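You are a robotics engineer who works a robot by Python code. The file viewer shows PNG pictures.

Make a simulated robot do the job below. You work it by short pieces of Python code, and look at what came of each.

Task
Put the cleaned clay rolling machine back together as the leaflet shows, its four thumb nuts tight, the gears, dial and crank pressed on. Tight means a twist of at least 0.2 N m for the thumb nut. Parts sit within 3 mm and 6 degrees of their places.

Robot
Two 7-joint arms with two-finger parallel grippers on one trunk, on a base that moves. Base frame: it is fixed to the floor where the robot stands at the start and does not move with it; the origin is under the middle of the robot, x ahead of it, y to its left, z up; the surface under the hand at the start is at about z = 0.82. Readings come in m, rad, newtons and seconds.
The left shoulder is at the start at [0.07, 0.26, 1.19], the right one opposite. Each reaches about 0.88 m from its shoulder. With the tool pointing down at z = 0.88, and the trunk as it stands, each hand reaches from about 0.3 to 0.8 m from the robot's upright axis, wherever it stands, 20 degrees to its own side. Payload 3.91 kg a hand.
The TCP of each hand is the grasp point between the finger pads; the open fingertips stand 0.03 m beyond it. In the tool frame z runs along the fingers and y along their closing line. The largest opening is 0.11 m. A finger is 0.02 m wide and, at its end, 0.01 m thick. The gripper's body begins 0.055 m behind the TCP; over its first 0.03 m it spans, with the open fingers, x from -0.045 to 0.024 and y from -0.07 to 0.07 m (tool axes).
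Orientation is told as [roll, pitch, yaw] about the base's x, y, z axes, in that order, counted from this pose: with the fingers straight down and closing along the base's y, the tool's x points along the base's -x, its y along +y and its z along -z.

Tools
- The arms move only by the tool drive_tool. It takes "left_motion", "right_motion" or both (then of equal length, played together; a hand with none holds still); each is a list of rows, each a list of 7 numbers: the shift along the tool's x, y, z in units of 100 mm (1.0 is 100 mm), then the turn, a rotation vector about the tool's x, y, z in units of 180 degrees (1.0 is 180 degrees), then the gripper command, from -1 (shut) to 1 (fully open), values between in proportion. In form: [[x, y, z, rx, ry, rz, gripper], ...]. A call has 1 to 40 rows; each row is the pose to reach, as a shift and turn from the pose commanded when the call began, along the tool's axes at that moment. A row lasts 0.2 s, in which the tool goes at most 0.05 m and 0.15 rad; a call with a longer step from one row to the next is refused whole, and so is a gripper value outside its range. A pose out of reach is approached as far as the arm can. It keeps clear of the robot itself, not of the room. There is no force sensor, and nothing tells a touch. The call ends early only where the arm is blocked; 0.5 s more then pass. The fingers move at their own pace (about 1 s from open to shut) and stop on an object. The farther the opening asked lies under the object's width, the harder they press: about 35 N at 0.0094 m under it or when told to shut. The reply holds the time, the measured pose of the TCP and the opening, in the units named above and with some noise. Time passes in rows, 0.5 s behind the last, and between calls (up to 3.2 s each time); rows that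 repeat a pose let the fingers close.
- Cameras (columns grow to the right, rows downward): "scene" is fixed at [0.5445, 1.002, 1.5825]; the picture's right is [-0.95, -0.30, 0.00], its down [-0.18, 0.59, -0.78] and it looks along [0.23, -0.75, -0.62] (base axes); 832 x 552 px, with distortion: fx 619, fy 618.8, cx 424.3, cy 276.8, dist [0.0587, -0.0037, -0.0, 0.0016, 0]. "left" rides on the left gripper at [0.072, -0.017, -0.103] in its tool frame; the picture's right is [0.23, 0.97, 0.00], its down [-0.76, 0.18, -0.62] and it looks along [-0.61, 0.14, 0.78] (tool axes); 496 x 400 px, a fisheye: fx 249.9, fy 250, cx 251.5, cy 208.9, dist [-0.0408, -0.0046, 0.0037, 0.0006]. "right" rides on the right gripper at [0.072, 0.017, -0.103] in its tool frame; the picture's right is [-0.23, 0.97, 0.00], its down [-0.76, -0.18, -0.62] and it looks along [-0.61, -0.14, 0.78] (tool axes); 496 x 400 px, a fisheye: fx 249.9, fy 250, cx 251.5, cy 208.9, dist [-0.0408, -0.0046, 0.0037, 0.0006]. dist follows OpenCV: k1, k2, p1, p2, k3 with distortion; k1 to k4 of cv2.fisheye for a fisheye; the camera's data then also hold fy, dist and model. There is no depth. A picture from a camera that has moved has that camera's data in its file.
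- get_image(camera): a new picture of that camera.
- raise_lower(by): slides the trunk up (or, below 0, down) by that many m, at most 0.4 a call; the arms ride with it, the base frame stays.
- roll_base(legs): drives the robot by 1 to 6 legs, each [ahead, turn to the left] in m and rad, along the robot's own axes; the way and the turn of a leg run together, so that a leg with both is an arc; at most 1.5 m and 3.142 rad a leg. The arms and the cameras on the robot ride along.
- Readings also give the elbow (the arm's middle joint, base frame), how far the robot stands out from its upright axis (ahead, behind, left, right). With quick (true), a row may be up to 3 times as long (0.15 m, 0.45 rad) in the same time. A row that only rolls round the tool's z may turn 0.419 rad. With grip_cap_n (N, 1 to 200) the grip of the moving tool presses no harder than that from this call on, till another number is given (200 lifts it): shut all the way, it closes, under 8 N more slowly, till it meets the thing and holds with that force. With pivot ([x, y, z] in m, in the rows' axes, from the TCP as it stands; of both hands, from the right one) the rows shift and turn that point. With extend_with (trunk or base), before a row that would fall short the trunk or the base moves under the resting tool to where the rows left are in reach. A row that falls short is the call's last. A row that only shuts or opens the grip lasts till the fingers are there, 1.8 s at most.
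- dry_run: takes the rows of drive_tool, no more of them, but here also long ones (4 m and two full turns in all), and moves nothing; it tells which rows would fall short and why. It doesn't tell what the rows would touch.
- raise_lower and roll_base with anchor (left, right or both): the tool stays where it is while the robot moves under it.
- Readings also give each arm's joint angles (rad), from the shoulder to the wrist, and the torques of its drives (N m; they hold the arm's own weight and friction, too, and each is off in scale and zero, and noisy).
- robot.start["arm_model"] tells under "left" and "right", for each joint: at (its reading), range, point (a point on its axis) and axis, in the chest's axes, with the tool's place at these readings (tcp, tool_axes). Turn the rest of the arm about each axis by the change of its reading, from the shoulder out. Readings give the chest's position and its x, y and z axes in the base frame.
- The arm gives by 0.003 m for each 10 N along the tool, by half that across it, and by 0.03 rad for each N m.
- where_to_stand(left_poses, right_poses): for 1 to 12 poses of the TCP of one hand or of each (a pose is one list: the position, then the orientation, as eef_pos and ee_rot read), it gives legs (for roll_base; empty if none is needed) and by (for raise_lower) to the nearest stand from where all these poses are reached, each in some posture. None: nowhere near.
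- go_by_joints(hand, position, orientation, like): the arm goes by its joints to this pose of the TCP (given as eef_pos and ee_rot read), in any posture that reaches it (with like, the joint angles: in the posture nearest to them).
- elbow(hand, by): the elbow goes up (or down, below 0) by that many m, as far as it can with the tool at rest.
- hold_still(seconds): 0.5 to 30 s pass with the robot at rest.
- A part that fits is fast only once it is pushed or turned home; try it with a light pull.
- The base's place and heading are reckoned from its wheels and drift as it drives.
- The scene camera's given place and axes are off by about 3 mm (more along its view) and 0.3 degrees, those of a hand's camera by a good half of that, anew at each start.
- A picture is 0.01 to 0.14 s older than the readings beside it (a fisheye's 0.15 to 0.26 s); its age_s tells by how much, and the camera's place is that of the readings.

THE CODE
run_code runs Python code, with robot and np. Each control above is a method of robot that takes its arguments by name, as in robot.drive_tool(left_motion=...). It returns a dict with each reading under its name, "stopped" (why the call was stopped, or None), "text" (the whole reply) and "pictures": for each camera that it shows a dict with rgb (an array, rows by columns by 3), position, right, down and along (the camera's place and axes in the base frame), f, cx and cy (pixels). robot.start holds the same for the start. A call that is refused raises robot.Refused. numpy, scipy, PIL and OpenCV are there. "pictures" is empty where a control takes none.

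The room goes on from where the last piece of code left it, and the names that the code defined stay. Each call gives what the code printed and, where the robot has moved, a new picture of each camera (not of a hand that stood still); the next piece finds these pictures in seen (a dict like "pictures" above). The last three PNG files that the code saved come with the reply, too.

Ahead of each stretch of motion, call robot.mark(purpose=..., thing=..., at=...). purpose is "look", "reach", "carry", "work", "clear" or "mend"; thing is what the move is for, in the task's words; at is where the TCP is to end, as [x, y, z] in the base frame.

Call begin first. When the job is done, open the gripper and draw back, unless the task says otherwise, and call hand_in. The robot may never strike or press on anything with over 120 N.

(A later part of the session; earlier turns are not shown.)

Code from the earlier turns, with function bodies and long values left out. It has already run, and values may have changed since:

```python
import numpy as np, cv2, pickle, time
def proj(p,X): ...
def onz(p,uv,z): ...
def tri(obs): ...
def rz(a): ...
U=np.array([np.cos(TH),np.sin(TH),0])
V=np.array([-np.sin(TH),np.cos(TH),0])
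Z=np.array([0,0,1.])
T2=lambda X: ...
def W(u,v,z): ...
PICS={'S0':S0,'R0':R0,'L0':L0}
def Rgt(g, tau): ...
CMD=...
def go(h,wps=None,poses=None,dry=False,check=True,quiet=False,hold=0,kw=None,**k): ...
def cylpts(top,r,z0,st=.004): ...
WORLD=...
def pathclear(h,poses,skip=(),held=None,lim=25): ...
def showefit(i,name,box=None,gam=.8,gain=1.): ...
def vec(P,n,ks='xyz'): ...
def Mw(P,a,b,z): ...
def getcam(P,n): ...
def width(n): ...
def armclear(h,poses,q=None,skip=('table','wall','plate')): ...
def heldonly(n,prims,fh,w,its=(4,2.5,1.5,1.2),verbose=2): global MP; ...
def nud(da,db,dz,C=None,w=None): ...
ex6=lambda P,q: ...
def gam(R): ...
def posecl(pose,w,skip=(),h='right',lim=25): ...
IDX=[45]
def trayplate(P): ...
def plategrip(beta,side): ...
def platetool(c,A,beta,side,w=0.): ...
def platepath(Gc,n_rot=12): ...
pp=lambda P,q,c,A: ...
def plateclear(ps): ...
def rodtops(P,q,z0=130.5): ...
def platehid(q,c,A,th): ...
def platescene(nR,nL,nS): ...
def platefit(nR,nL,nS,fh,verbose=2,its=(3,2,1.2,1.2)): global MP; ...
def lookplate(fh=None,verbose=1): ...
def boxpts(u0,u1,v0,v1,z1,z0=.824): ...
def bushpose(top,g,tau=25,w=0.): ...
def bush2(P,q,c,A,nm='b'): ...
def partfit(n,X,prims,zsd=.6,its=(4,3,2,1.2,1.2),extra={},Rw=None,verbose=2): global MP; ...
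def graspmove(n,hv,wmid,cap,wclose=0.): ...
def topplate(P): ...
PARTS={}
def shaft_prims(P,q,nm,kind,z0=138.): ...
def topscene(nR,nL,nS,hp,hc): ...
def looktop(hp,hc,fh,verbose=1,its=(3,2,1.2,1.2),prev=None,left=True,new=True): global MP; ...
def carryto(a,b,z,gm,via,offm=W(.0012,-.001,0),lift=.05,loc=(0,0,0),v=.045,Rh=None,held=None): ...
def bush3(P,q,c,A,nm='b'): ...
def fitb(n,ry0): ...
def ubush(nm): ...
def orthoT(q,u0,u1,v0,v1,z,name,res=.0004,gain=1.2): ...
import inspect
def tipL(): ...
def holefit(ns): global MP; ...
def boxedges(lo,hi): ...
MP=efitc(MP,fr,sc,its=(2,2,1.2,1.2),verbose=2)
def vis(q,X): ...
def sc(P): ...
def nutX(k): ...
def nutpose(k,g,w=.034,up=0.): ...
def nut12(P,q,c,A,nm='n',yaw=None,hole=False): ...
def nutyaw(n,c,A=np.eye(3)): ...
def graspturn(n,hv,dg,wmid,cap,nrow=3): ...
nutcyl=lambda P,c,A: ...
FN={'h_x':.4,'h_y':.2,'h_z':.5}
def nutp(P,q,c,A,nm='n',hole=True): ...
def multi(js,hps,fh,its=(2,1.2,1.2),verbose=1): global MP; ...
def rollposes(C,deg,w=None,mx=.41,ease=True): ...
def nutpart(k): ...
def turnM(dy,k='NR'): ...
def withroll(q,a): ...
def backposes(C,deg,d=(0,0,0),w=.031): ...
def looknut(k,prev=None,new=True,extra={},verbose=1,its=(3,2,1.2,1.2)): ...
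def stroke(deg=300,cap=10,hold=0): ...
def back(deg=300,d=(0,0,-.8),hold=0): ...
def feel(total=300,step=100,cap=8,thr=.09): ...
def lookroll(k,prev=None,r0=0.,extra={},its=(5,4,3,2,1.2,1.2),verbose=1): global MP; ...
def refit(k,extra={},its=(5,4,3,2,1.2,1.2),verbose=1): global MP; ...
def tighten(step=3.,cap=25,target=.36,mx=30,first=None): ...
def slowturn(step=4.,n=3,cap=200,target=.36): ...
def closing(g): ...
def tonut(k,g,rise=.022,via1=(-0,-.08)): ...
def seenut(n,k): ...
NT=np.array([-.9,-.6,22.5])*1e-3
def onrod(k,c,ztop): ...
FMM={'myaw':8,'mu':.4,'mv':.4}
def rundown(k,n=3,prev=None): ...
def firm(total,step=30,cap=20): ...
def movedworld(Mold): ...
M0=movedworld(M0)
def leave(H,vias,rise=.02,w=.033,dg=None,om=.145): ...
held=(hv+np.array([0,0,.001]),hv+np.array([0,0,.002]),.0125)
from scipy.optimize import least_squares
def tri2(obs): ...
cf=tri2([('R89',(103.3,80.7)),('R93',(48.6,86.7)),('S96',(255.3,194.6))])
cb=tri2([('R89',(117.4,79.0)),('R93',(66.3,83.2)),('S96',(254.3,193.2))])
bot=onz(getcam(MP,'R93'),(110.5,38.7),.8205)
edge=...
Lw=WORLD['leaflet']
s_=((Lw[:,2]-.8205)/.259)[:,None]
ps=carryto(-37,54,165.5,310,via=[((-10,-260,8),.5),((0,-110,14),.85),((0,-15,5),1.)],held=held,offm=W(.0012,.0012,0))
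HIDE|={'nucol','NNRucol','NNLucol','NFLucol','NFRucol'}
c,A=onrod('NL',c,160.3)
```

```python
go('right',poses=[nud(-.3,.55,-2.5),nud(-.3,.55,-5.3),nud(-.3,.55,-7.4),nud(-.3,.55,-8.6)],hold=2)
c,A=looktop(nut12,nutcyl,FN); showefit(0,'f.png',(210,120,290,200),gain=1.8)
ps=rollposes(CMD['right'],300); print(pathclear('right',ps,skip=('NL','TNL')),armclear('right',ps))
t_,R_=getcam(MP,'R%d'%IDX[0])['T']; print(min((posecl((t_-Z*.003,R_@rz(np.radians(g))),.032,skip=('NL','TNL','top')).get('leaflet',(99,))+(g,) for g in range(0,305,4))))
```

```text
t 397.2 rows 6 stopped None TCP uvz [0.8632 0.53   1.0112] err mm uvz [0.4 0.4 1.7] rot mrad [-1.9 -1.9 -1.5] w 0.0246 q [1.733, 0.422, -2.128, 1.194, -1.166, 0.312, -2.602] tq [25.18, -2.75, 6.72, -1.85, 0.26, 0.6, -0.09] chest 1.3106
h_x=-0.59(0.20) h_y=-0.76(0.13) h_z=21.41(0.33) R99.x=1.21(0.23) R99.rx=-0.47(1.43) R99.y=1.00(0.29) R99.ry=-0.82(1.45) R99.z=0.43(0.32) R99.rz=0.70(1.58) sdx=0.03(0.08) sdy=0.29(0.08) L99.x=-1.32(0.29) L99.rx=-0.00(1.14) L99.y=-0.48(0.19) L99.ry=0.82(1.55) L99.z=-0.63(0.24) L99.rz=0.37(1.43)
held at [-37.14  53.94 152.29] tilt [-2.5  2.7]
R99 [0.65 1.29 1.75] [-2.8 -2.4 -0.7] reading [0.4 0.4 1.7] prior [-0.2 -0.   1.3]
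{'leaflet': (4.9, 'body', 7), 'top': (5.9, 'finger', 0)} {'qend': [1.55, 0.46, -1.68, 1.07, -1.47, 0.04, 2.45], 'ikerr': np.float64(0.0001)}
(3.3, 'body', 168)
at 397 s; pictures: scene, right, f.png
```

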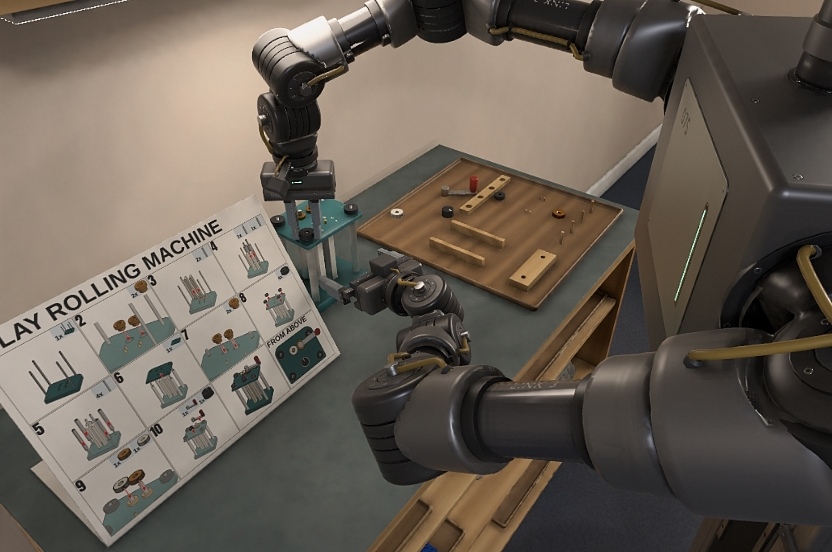

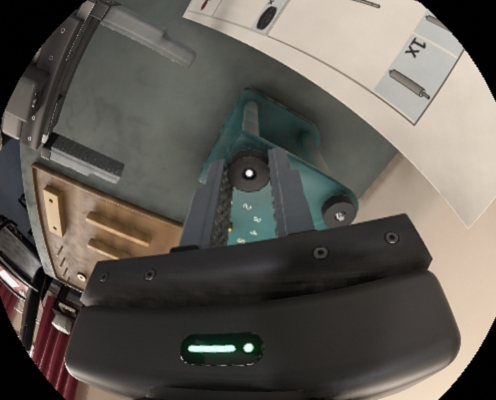

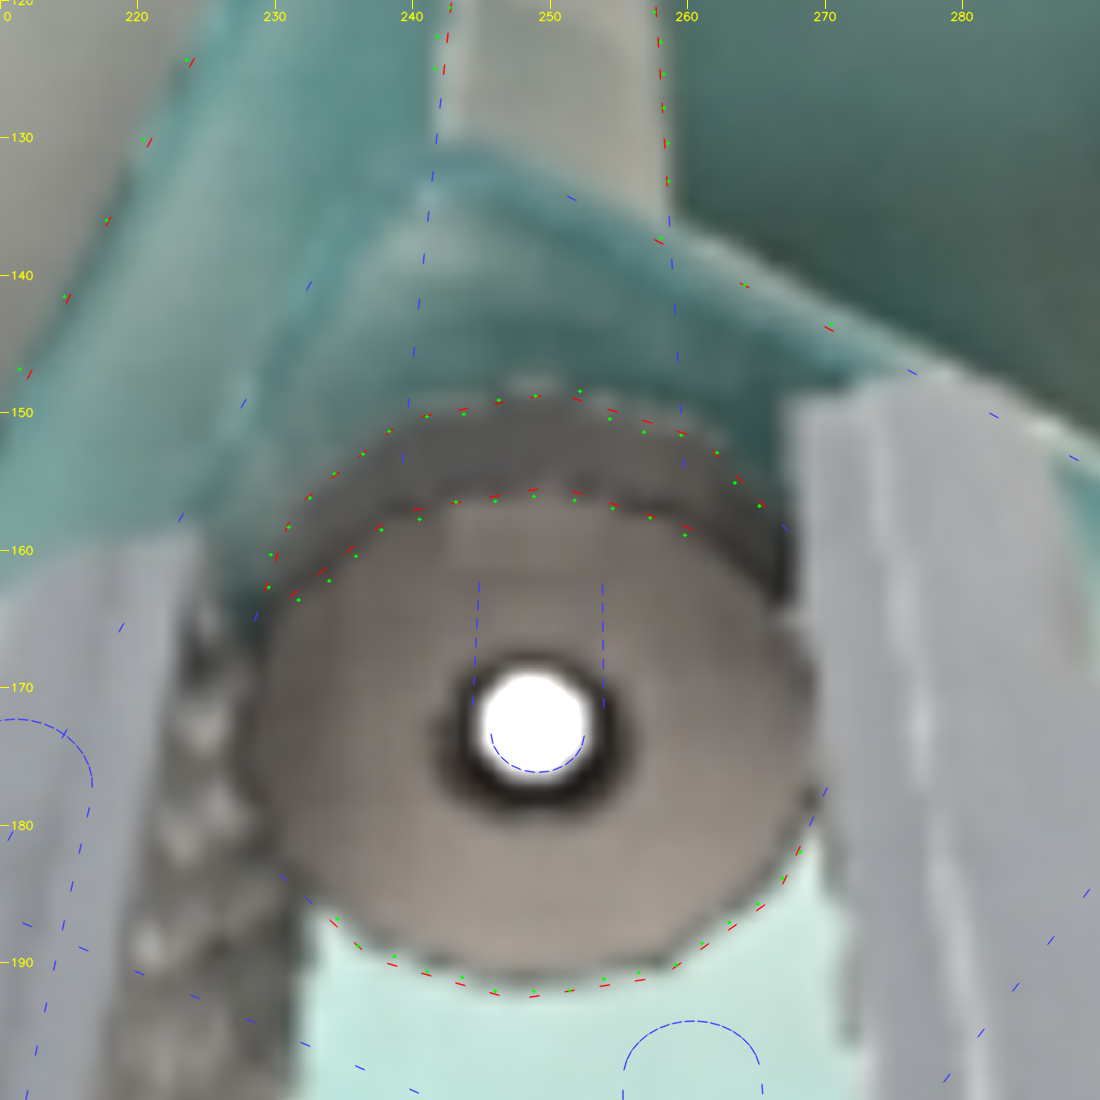

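```python
robot.mark(purpose='work',thing='thumb nut',at=CMD['right'][0].round(4).tolist())
q_=getcam(MP,'R99'); MP.update(NNLa=-37.,NNLb=54.,NNLz=151.5,NNLy=float(np.degrees(np.arctan2(q_['T'][1][1,1],q_['T'][1][0,1]))))
go('right',poses=rollposes(CMD['right'],300))
back(d=(0,0,-.3),hold=2)
PARTS['NNL']=nutpart('NL')
h,fl=looknut('NL',prev='R99',extra=FMM); showefit(0,'f.png',gain=1.4)
def leafshift(a,b):
    f=lambda n:PICS[n]['f32'][260:480,40:270].mean(2).astype(np.float64); return cv2.phaseCorrelate(f(a),f(b))[0]
print('leaflet shift px',leafshift('S99','S100'),leafshift('S62','S100'))
```

```text
t 400.6 rows 14 stopped None TCP uvz [0.8629 0.5304 1.0101] err mm uvz [0.1 0.7 0.6] rot mrad [ 3.8  1.  -2.7] w 0.0247 q [1.667, 0.447, -1.97, 1.152, -1.276, 0.227, 2.562] tq [25.36, -1.41, 6.26, -0.97, -0.64, 0.38, -0.01] chest 1.3122
t 404.6 rows 17 stopped None TCP uvz [0.8616 0.5298 1.0109] err mm uvz [-1.2  0.2  1.7] rot mrad [-1.6  0.9 -0.5] w 0.0307 q [1.78, 0.405, -2.241, 1.227, -1.075, 0.374, -2.546] tq [25.59, -0.85, 5.55, -2.27, -0.18, 0.08, -0.01] chest 1.3081
NNLa=-37.04(0.12) NNLb=53.99(0.13) NNLz=151.77(0.25) NNLy=20.08(2.25) myaw=-33.08(1.83) mu=898.28(0.34) mv=474.59(0.33) R100.x=2.62(0.36) R100.rx=-0.70(1.35) R100.y=0.59(0.38) R100.ry=-1.52(1.18) R100.z=0.84(0.30) R100.rz=0.61(1.58) sdx=-0.17(0.20) sdy=0.37(0.13) L100.x=-1.15(0.42) L100.rx=-0.19(1.13) L100.y=-0.54(0.39) L100.ry=0.40(1.56) L100.z=-0.13(0.24) L100.rz=-0.30(1.55)
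R100 [0.63 1.35 2.  ] [-1.6 -0.3  0.2] reading [-1.2  0.2  1.7] prior [-1.7 -0.1  1.2]
nut z 151.77 in tool [-0.66 -1.01 21.87] flat-closing -1.0 gamma 310
leaflet shift px (-0.0033378361131752854, 0.49855128279725136) (-0.0017916017243493343, 0.5001382721074492)
at 405 s; pictures: scene, right, f.png
```

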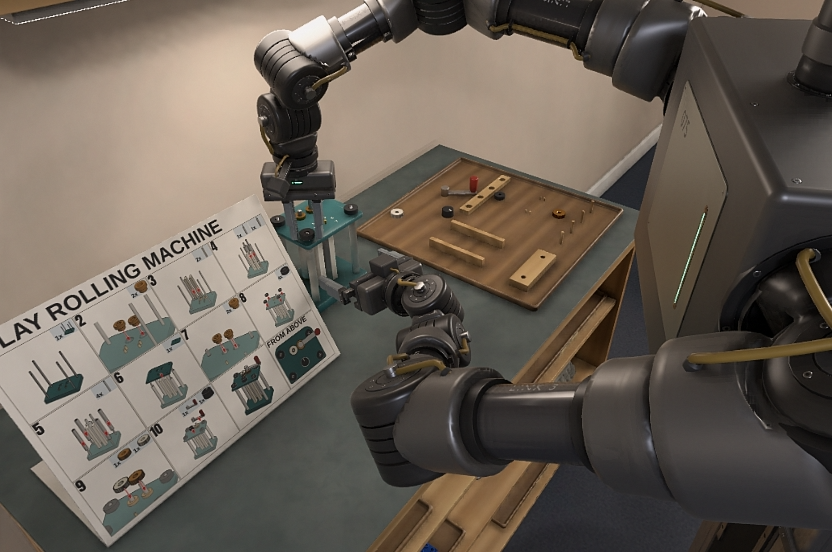

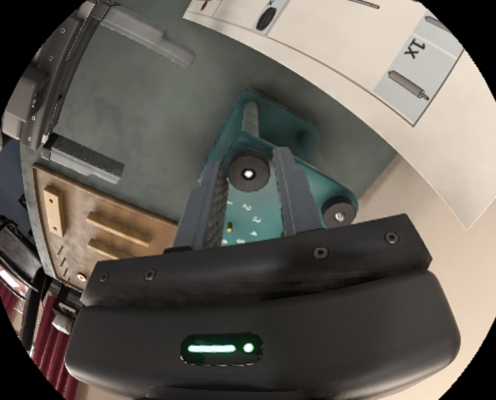

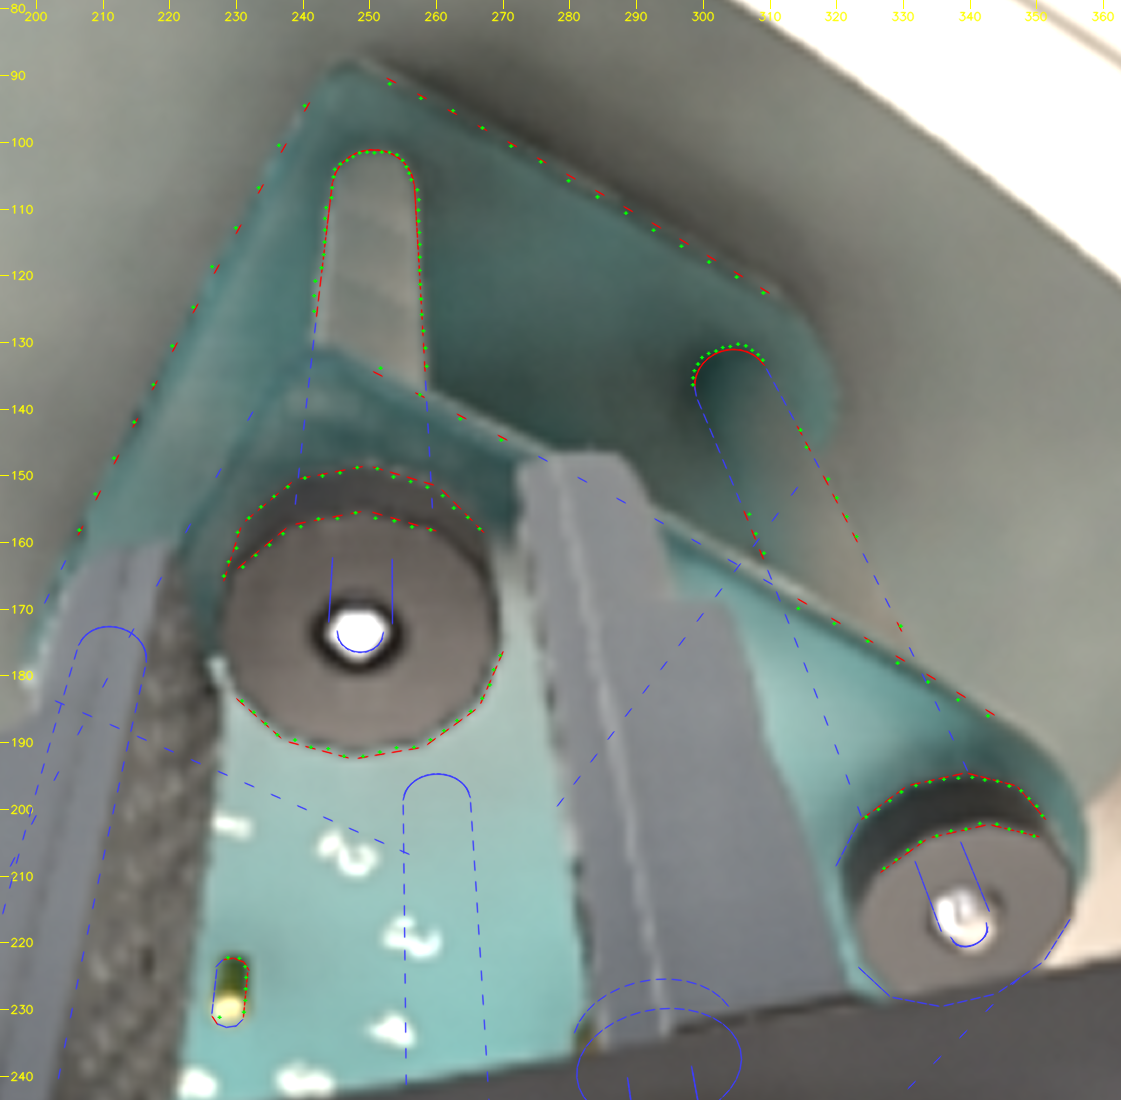

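```python
h,fl=rundown('NL',prev='R100'); showefit(0,'f.png',(200,120,300,210),gain=1.6); print(leafshift('S62','S%d'%IDX[0]))
```

```text
t 408.7 rows 15 stopped None TCP uvz [0.8631 0.5306 1.0102] err mm uvz [0.3 1.  1. ] rot mrad [ 2.2 -1.3 -1.7] w 0.0247 q [1.691, 0.445, -2.002, 1.171, -1.26, 0.246, 2.581] tq [25.8, -0.03, 6.12, -1.42, -0.86, 0.03, 0.0] chest 1.3077
t 412.4 rows 15 stopped None TCP uvz [0.8634 0.5299 1.0084] err mm uvz [ 0.6  0.2 -0. ] rot mrad [2.6 0.5 0.5] w 0.0306 q [1.77, 0.4, -2.253, 1.22, -1.052, 0.372, -2.541] tq [25.28, -1.88, 5.65, -2.62, -0.35, 0.21, -0.05] chest 1.3145
t 416.5 rows 15 stopped None TCP uvz [0.8626 0.5299 1.0068] err mm uvz [-0.2  0.3 -1.6] rot mrad [ 1.8  0.6 -3.7] w 0.0246 q [1.651, 0.449, -1.932, 1.14, -1.302, 0.202, 2.548] tq [26.53, -0.3, 5.95, -1.92, -0.68, -0.25, -0.02] chest 1.3091
t 420.4 rows 15 stopped None TCP uvz [0.8631 0.5295 1.0081] err mm uvz [ 0.3 -0.2  0.5] rot mrad [-1.7 -0.5  4.5] w 0.0307 q [1.777, 0.398, -2.26, 1.223, -1.052, 0.377, -2.543] tq [25.53, -1.02, 5.31, -2.3, -0.36, 0.08, -0.04] chest 1.3132
t 424.6 rows 15 stopped None TCP uvz [0.8628 0.5298 1.0068] err mm uvz [-0.   0.1 -0.8] rot mrad [-1.3  1.1 -6.7] w 0.0248 q [1.646, 0.447, -1.923, 1.134, -1.311, 0.195, 2.545] tq [28.56, -1.2, 7.87, -0.93, 0.25, 0.06, -0.14] chest 1.3106
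t 428.4 rows 17 stopped None TCP uvz [0.8623 0.5301 1.0065] err mm uvz [-0.6  0.5 -0.3] rot mrad [-1.8 -0.5 -0.5] w 0.0306 q [1.777, 0.396, -2.265, 1.227, -1.045, 0.379, -2.532] tq [25.0, -1.05, 5.47, -2.63, -0.34, 0.12, -0.04] chest 1.3135
NNLa=-37.05(0.12) NNLb=53.98(0.13) NNLz=149.06(0.27) NNLy=21.12(2.42) myaw=-36.62(1.85) mu=898.27(0.34) mv=474.25(0.33) R101.x=1.16(0.36) R101.rx=-0.65(1.30) R101.y=0.64(0.38) R101.ry=-0.77(1.14) R101.z=0.68(0.31) R101.rz=1.07(1.59) sdx=-0.10(0.20) sdy=0.31(0.13) L101.x=-1.27(0.42) L101.rx=0.72(1.15) L101.y=0.46(0.39) L101.ry=0.02(1.57) L101.z=0.36(0.24) L101.rz=0.07(1.56)
R101 [0.46 2.02 0.89] [-1.3 -1.5  0.3] reading [-0.6  0.5 -0.3] prior [-0.4  1.   0.2]
nut z 149.06 in tool [-1.56 -1.34 21.08] flat-closing 0.0 gamma 310
(0.0017690680236484013, 0.4990287773283768)
at 428 s; pictures: scene, right, f.png
```

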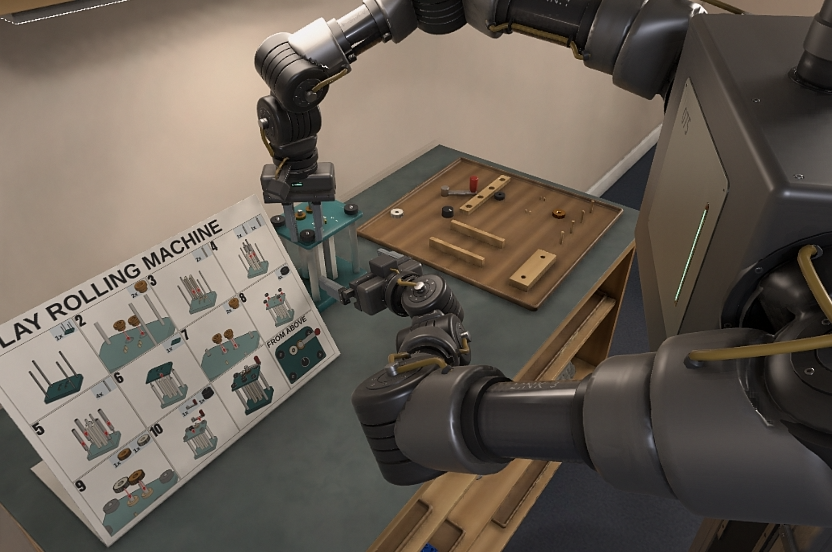

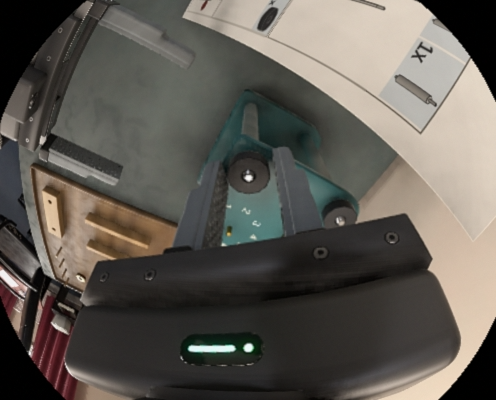

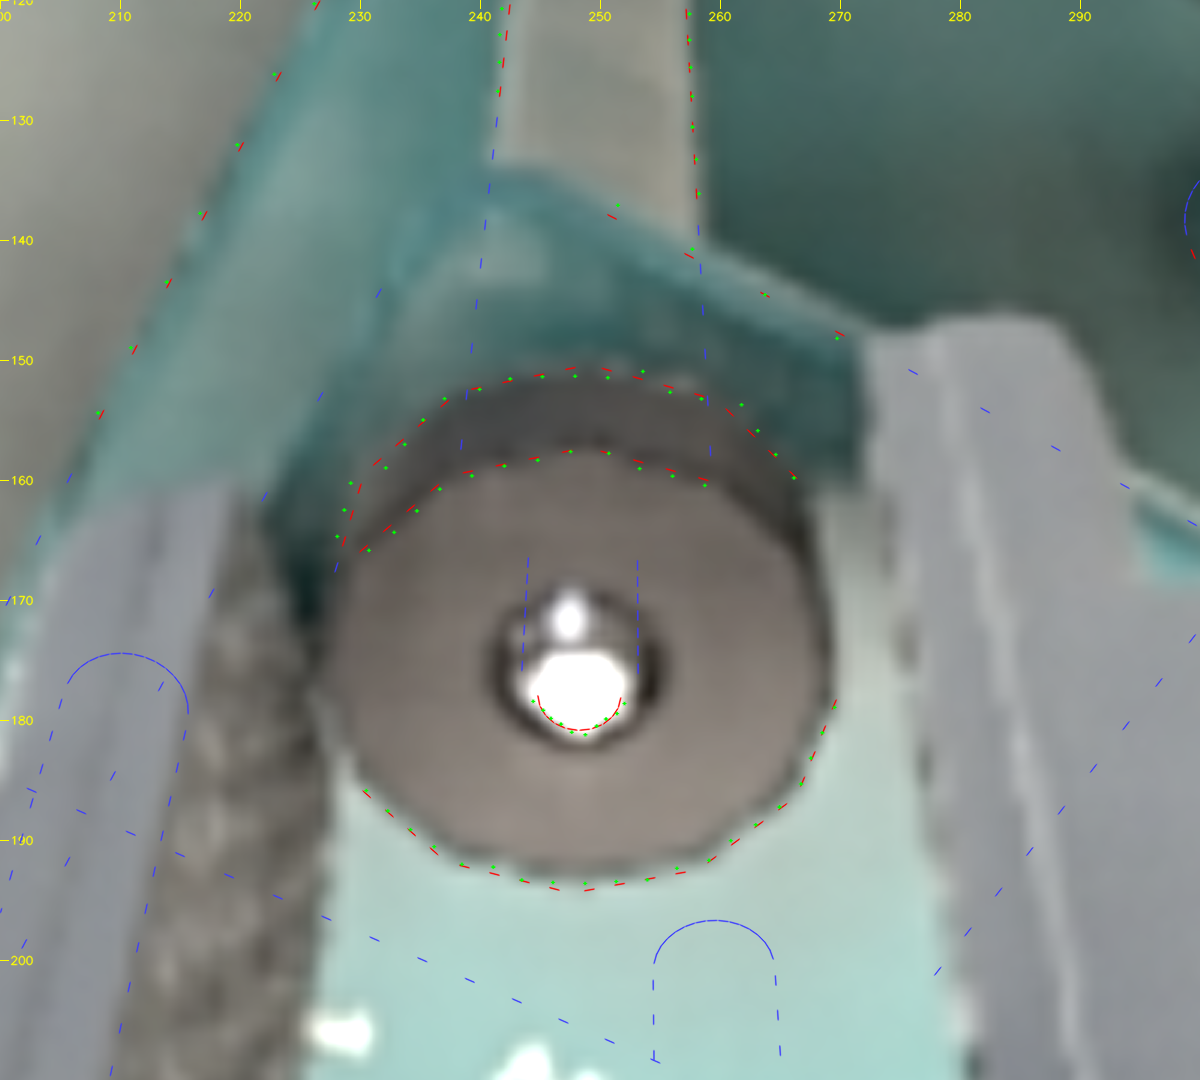

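```python
def home(k,h,fl,backdeg=180,f=.7):
    C=CMD['right']; d=C[1]@np.array([(h[0]+.6)*f,(h[1]+.55)*f,max(-.8,min(.8,h[2]-21.5))])*1e-3
    A_=(C[0]+d,C[1]@rz(-np.radians(np.clip(fl,-8,8)*(abs(fl)>2.5))),C[2]); S=(A_[0],A_[1],0.)
    go('right',poses=[A_,S]+rollposes(S,270),kw=dict(grip_cap_n=14))
    back(backdeg,d=(0,0,-.3))
    C=CMD['right']; S=(C[0],C[1],0.); st=np.array([8,14,16,16,16,14,12,8,4,2.]); 
    r=go('right',poses=[S]+[(S[0],S[1]@rz(np.radians(a)),0.) for a in np.cumsum(st)],kw=dict(grip_cap_n=20))
    return slowturn(6,5,target=.33)
home('NL',h,fl)
MP['NNLz']=148.4; MP['NNLy']=float(np.degrees(np.arctan2(CMD['right'][1][1,1],CMD['right'][1][0,1]))+6)
h,fl=lookroll('NL',prev='R101',extra={'myaw':20,'mu':1,'mv':1}); print(nutyaw('R%d'%IDX[0],Mw(MP,-37,54,MP['NNLz']))); showefit(0,'f.png',gain=1.4); print(leafshift('S62','S%d'%IDX[0]))
```

```text
t 432.5 rows 15 stopped None TCP uvz [0.8627 0.5297 1.0066] err mm uvz [-0.1  0.9 -0.6] rot mrad [ 2.3  5.5 -0.3] w 0.0247 q [1.67, 0.443, -1.997, 1.152, -1.255, 0.241, 2.042] tq [25.86, 0.19, 5.05, -2.69, -1.12, -0.31, 0.07] chest 1.3136
t 435.3 rows 10 stopped None TCP uvz [0.8635 0.5283 1.0073] err mm uvz [ 0.7 -0.5  0.4] rot mrad [-0.9  1.5  0.3] w 0.0308 q [1.766, 0.408, -2.218, 1.215, -1.094, 0.361, -0.995] tq [25.34, -1.62, 5.51, -2.12, -0.2, 0.14, 0.02] chest 1.3097
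t 438.4 rows 11 stopped None TCP uvz [0.863  0.5299 1.007 ] err mm uvz [0.2 1.1 0.1] rot mrad [ 4.2 -1.6  9. ] w 0.0246 q [1.663, 0.449, -1.979, 1.155, -1.262, 0.223, 0.81] tq [24.2, 0.88, 4.79, -1.69, -1.15, 0.02, 0.32] chest 1.3142
t 439.4 turned 6 tq 0.21 lag mrad 2.7 w 0.0243 j7 0.904
t 440.4 turned 12 tq 0.3 lag mrad 5.4 w 0.0243 j7 1.002
t 441.2 turned 18 tq 0.35 lag mrad 10.2 w 0.0243 j7 1.136
NNLa=-37.03(0.12) NNLb=54.01(0.13) NNLz=148.15(0.30) NNLy=171.37(2.50) sdx=0.09(0.32) sdy=0.15(0.20) myaw=-40.86(2.53) mu=898.67(0.56) mv=474.89(0.56) R102.x=-0.01(0.56) R102.rx=-0.85(1.48) R102.y=-0.85(0.56) R102.ry=-1.52(1.51) R102.z=0.42(0.15) R102.rz=13.29(2.73) L102.x=-1.60(0.62) L102.rx=0.79(1.18) L102.y=0.94(0.59) L102.ry=0.10(1.59) L102.z=0.49(0.24) L102.rz=0.39(1.68)
R102 [0.63 0.33 0.46] [ 5.7 -2.4 23.5] reading [0.2 0.7 0.1] prior [0.4 1.1 0. ]
nut z 148.15 in tool [-1.15 -0.49 21.68] flat-closing 6.9 gamma 92
flats [(np.float64(-9.1), np.float64(0.16)), (np.float64(-8.8), np.float64(0.13)), (np.float64(-6.7), np.float64(0.13))]
-8.285447989085084
(0.000716868977718832, 0.500715450117923)
at 441 s; pictures: scene, right, f.png
```

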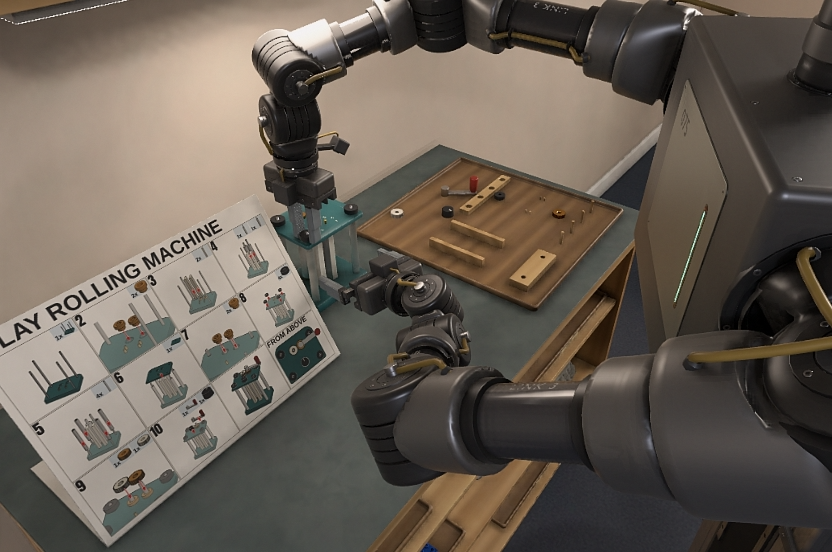

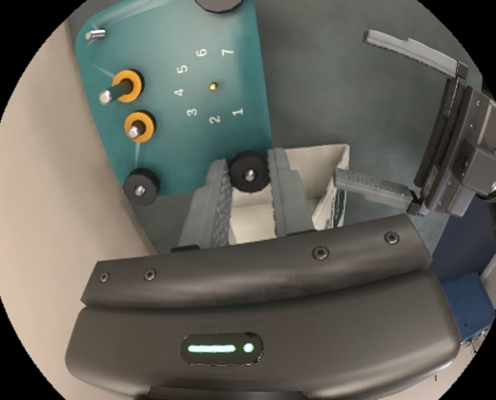

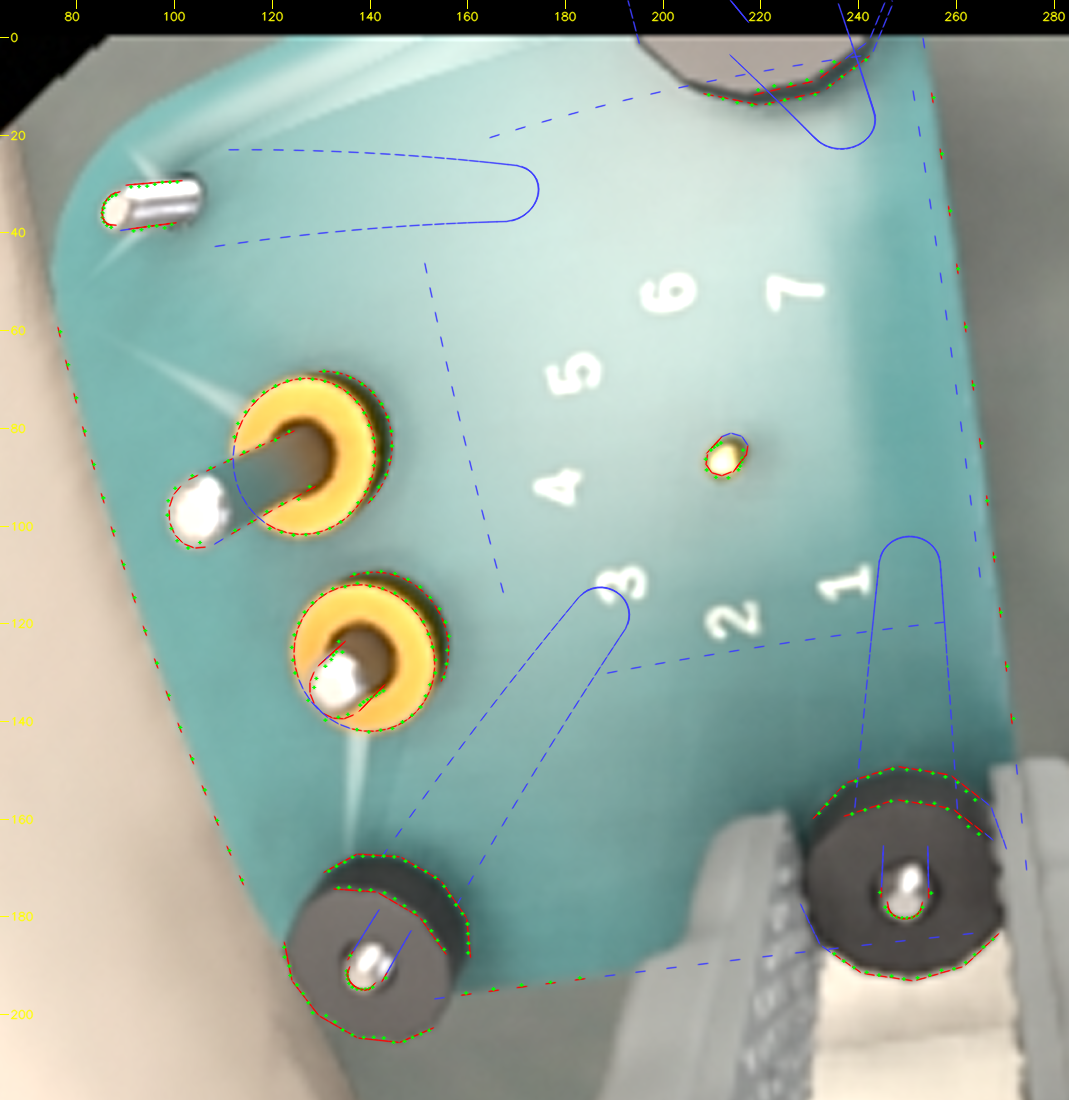

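```python
MP.update(NNLz=148.35,NNLa=-37.,NNLb=54.); M0=movedworld(M0); WORLD['NNL']=cylpts(Mw(MP,-37,54,148.4),.013,Mw(MP,0,0,136)[2])
H=nutpose('1',169,w=.032,up=.0125)
ps,cl=leave(H,[((-45,0,198),.1),((-50,-110,194),.35)],dg=(169-gam(CMD['right'][1]))%360)
assert all(v[0]>2.3 for v in cl.values()),cl
robot.mark(purpose='reach',thing='thumb nut',at=nutpose('1',169)[0].round(4).tolist())
go('right',poses=ps,hold=2)
c,fl=seenut('P13','1')
```

```text
19 {'leaflet': (20.4, 'bump', 0), 'NL': (12.1, 'finger', 2), 'TNL': (14.2, 'finger', 0), 'top': (3.3, 'finger', 0), 'NNL': (2.9, 'finger', 1), 'pin': (21.3, 'finger', 3), 'NNR': (16.0, 'finger', 5), 'NR': (14.7, 'finger', 5), 'nut1': (5.8, 'finger', 18), 'bar4': (10.4, 'finger', 18), 'table': (21.9, 'finger', 18)} {'shelf': (47.0, 1, 3), 'qend': [1.58, 1.31, -2.48, 1.12, -0.72, 0.35, -0.97], 'ikerr': np.float64(0.0001)}
t 445.9 rows 21 stopped None TCP uvz [0.7836 0.0016 0.8737] err mm uvz [0.1 0.7 1.3] rot mrad [ 0.4  2.  -1.2] w 0.0328 q [1.398, 1.346, -2.155, 1.08, -0.867, 0.293, -1.084] tq [10.61, 2.79, 4.63, -2.4, -0.36, 0.14, -0.05] chest 1.3088
[0.7813 0.0028 0.8368] [-1.9045 -0.8373 36.7501]
flats [(np.float64(0.2), np.float64(0.19)), (np.float64(0.6), np.float64(0.18)), (np.float64(-0.5), np.float64(0.09))]
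Xx=-0.17(0.24) Xy=0.21(0.26) Xz=-0.47(0.63) nyaw=0.22(2.17)
[0.7811 0.003  0.8363] [-2.1561 -0.9368 37.2223]
flat-closing -0.02870958934056489
at 446 s; pictures: scene, right, f.png
```

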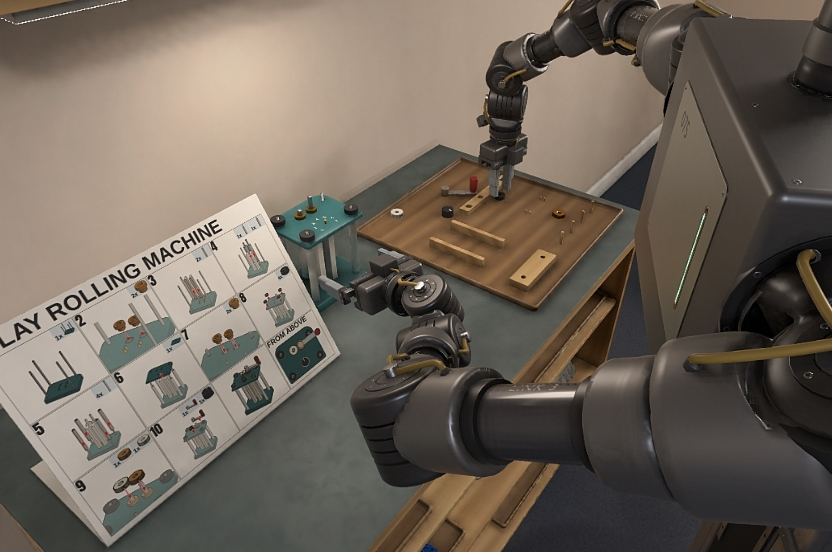

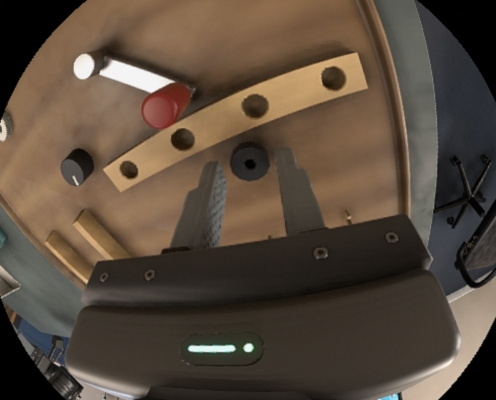

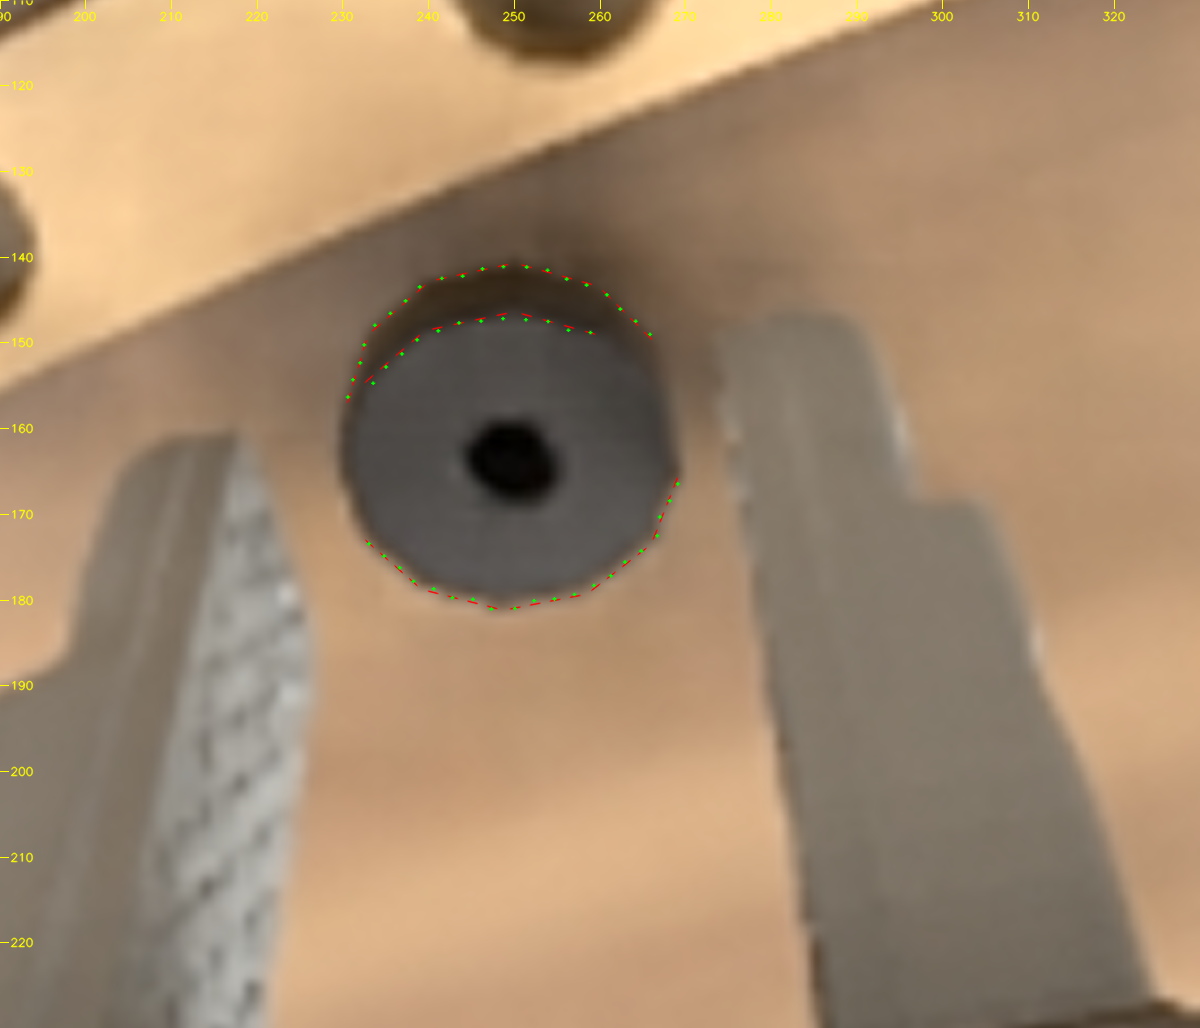

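```python
graspturn('P13',NT+np.array([.0002,0,.0005]),0.,.030,10)
c,A=heldonly('P13c',nut12,{'h_x':1.5,'h_y':1,'h_z':.8,'nyaw':5},width('P13c'),verbose=1); print(vec(MP,'h_')*1e3)
assert .024<width('P13c')<.0256
MP['h_x']+=.4; MP['h_z']-=.9
del WORLD['nut1']
hv=vec(MP,'h_'); held=(hv+np.array([0,0,.001]),hv+np.array([0,0,.002]),.0125)
ps=carryto(37,-54,165.5,292,via=[((-60,-230,4),.5),((-8,-60,7),.93),((0,-10,4),1.)],held=held,offm=W(.0012,.001,.0005),lift=.06)
cl=pathclear('right',ps); assert all(v[0]>2.5 for v in cl.values()),cl
robot.mark(purpose='carry',thing='thumb nut',at=(ps[-1][0]-Z*.014).round(4).tolist())
go('right',poses=ps,hold=2)
c,A=looktop(nut12,nutcyl,FN,prev='R77',its=(5,4,3,2,1.2,1.2),verbose=1); showefit(0,'f.png',gain=1.2)
```

```text
move [ -1.4   0.6 -14.2] turn 0.0
t 447.8 rows 5 stopped None TCP uvz [0.7815 0.0018 0.8587] err mm uvz [-0.6  0.3  0.5] rot mrad [ 6.7 -2.3 -0.2] w 0.0243 q [1.34, 1.332, -2.152, 1.066, -0.808, 0.311, -1.063] tq [10.82, 4.77, 4.2, -2.38, -0.28, 0.13, -0.04] chest 1.3088
h_x=-1.05(0.30) h_y=-0.86(0.17) h_z=23.14(0.54) nyaw=0.78(2.26)
[0.7808 0.0033 0.8362] [-0. -0.]
[-1.0533 -0.855  23.137 ]
21 {'table': (4.9, 'held', 0), 'bar4': (9.6, 'held', 0), 'FR': (0.1, 'held', 20), 'top': (14.6, 'held', 20), 'TFR': (22.9, 'held', 20)} {'shelf': (33.9, 1, 16), 'qend': [1.74, 0.52, -2.23, 0.91, -1.19, 0.46, -2.65], 'ikerr': np.float64(0.0001)}
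t 452.9 rows 23 stopped None TCP uvz [0.9303 0.4179 1.0253] err mm uvz [-2.4 -1.5  0.5] rot mrad [ 1.4 -2.3 -3.9] w 0.0242 q [1.709, 0.532, -2.154, 0.894, -1.227, 0.405, -2.684] tq [25.37, -2.17, 5.04, -2.23, -0.27, 0.11, -0.03] chest 1.3147
h_x=-0.55(0.19) h_y=-0.72(0.12) h_z=22.35(0.33) R103.x=3.37(0.10) R103.rx=0.44(1.67) R103.y=1.28(0.09) R103.ry=-0.11(1.50) R103.z=-0.57(0.16) R103.rz=-0.95(0.99) sdx=0.19(0.07) sdy=0.13(0.06) L103.x=-1.18(0.27) L103.rx=0.15(1.13) L103.y=0.52(0.20) L103.ry=-0.30(1.55) L103.z=0.33(0.24) L103.rz=-0.94(1.42)
held at [ 36.57 -53.56 164.45] tilt [-1.9 -2.1]
R103 [ 0.65  1.27 -0.44] [ 2.  -2.  -3.6] reading [-2.4 -1.5  0.5] prior [-2.1 -1.   0.1]
at 453 s; pictures: scene, right, f.png
```

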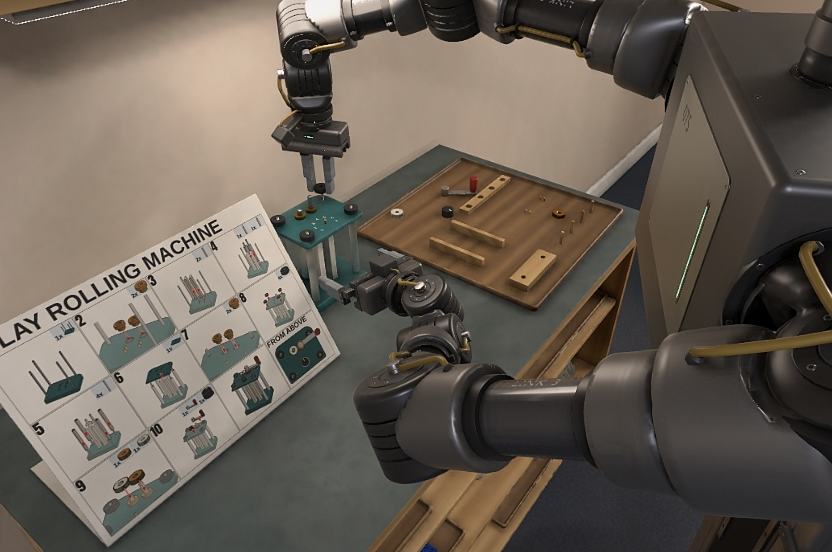

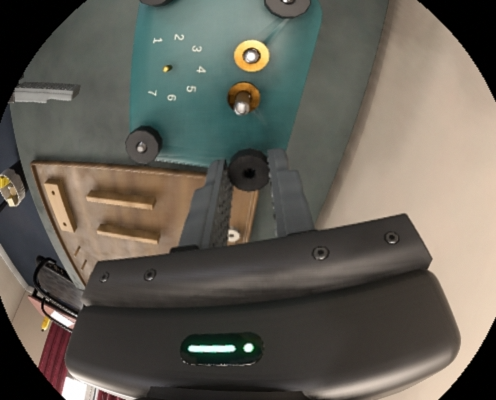

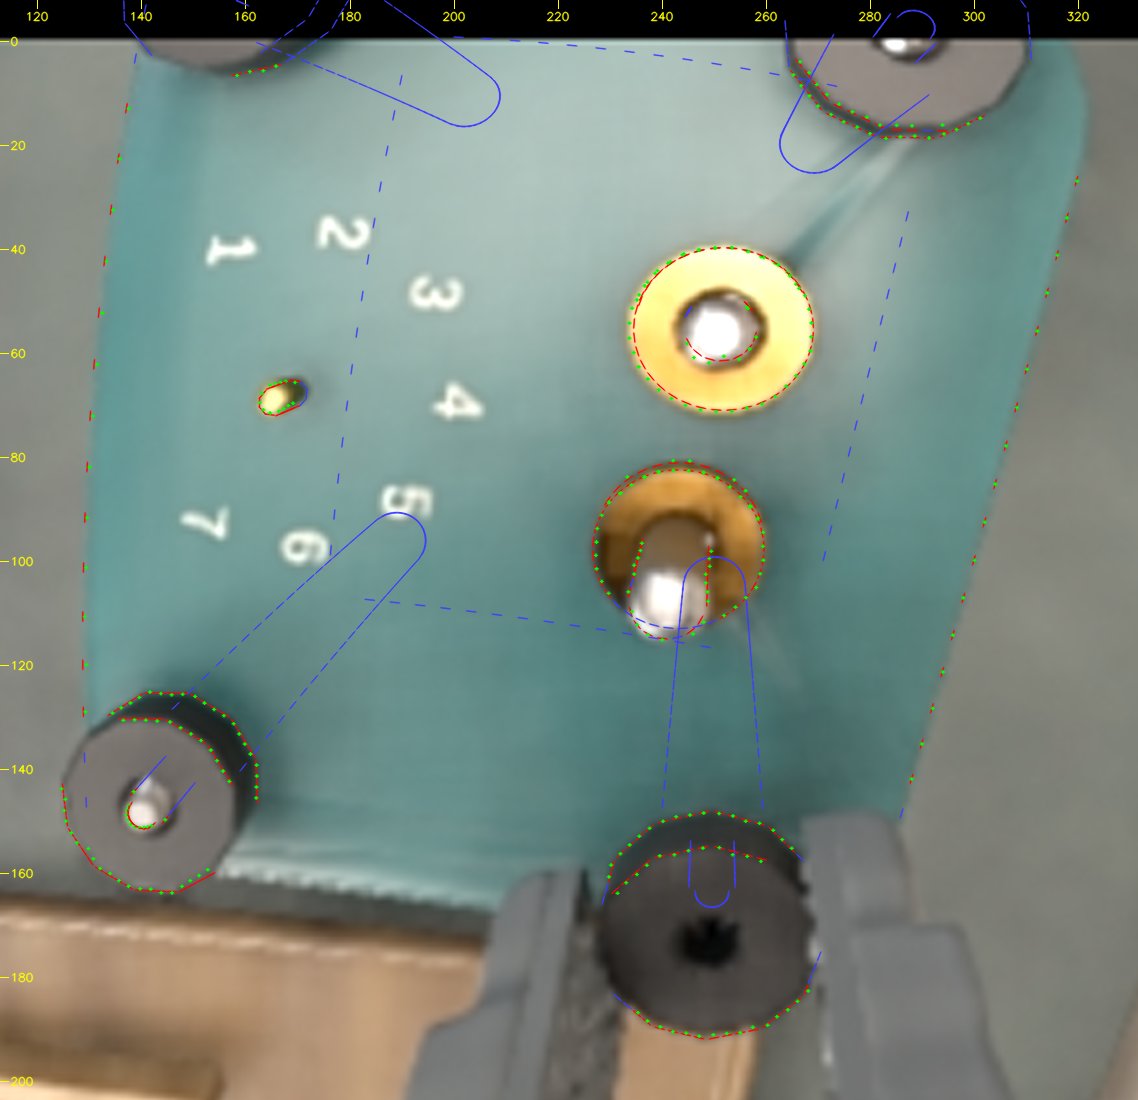

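```python
go('right',poses=[nud(.2,-.2,z) for z in (-1.5,-3.5,-6.5,-9.5,-11.8,-13.2)],hold=2)
c,A=looktop(nut12,nutcyl,FN); showefit(0,'f.png',(210,120,290,200),gain=1.8)
ps=rollposes(CMD['right'],300); print(pathclear('right',ps,skip=('FR','TFR')),armclear('right',ps))
```

```text
t 454.6 rows 8 stopped None TCP uvz [0.9333 0.4175 1.0122] err mm uvz [ 0.4 -1.7  0.6] rot mrad [-3.1 -1.9 -0.9] w 0.0242 q [1.684, 0.52, -2.159, 0.873, -1.21, 0.405, -2.684] tq [25.32, -2.81, 5.55, -2.18, 0.39, 0.58, -0.04] chest 1.3145
h_x=-0.53(0.19) h_y=-0.68(0.12) h_z=22.27(0.33) R104.x=1.98(0.09) R104.rx=0.35(1.67) R104.y=1.57(0.08) R104.ry=0.75(1.49) R104.z=0.81(0.15) R104.rz=-2.15(0.98) sdx=0.19(0.07) sdy=0.17(0.06) L104.x=-0.93(0.27) L104.rx=-0.02(1.12) L104.y=0.93(0.20) L104.ry=-0.10(1.55) L104.z=0.24(0.24) L104.rz=-0.69(1.42)
held at [ 37.09 -54.16 152.57] tilt [-1.4  1.8]
R104 [0.94 0.91 0.8 ] [-1.9 -1.3 -4.4] reading [ 0.4 -1.7  0.6] prior [-0.4 -1.2 -0. ]
{'top': (8.0, 'finger', 12), 'U2': (17.7, 'finger', 2), 'rL': (20.1, 'finger', 10)} {'shelf': (40.4, 1, 13), 'qend': [1.54, 0.53, -1.69, 0.67, -1.47, 0.08, 2.3], 'ikerr': np.float64(0.0001)}
at 455 s; pictures: scene, right, f.png
```

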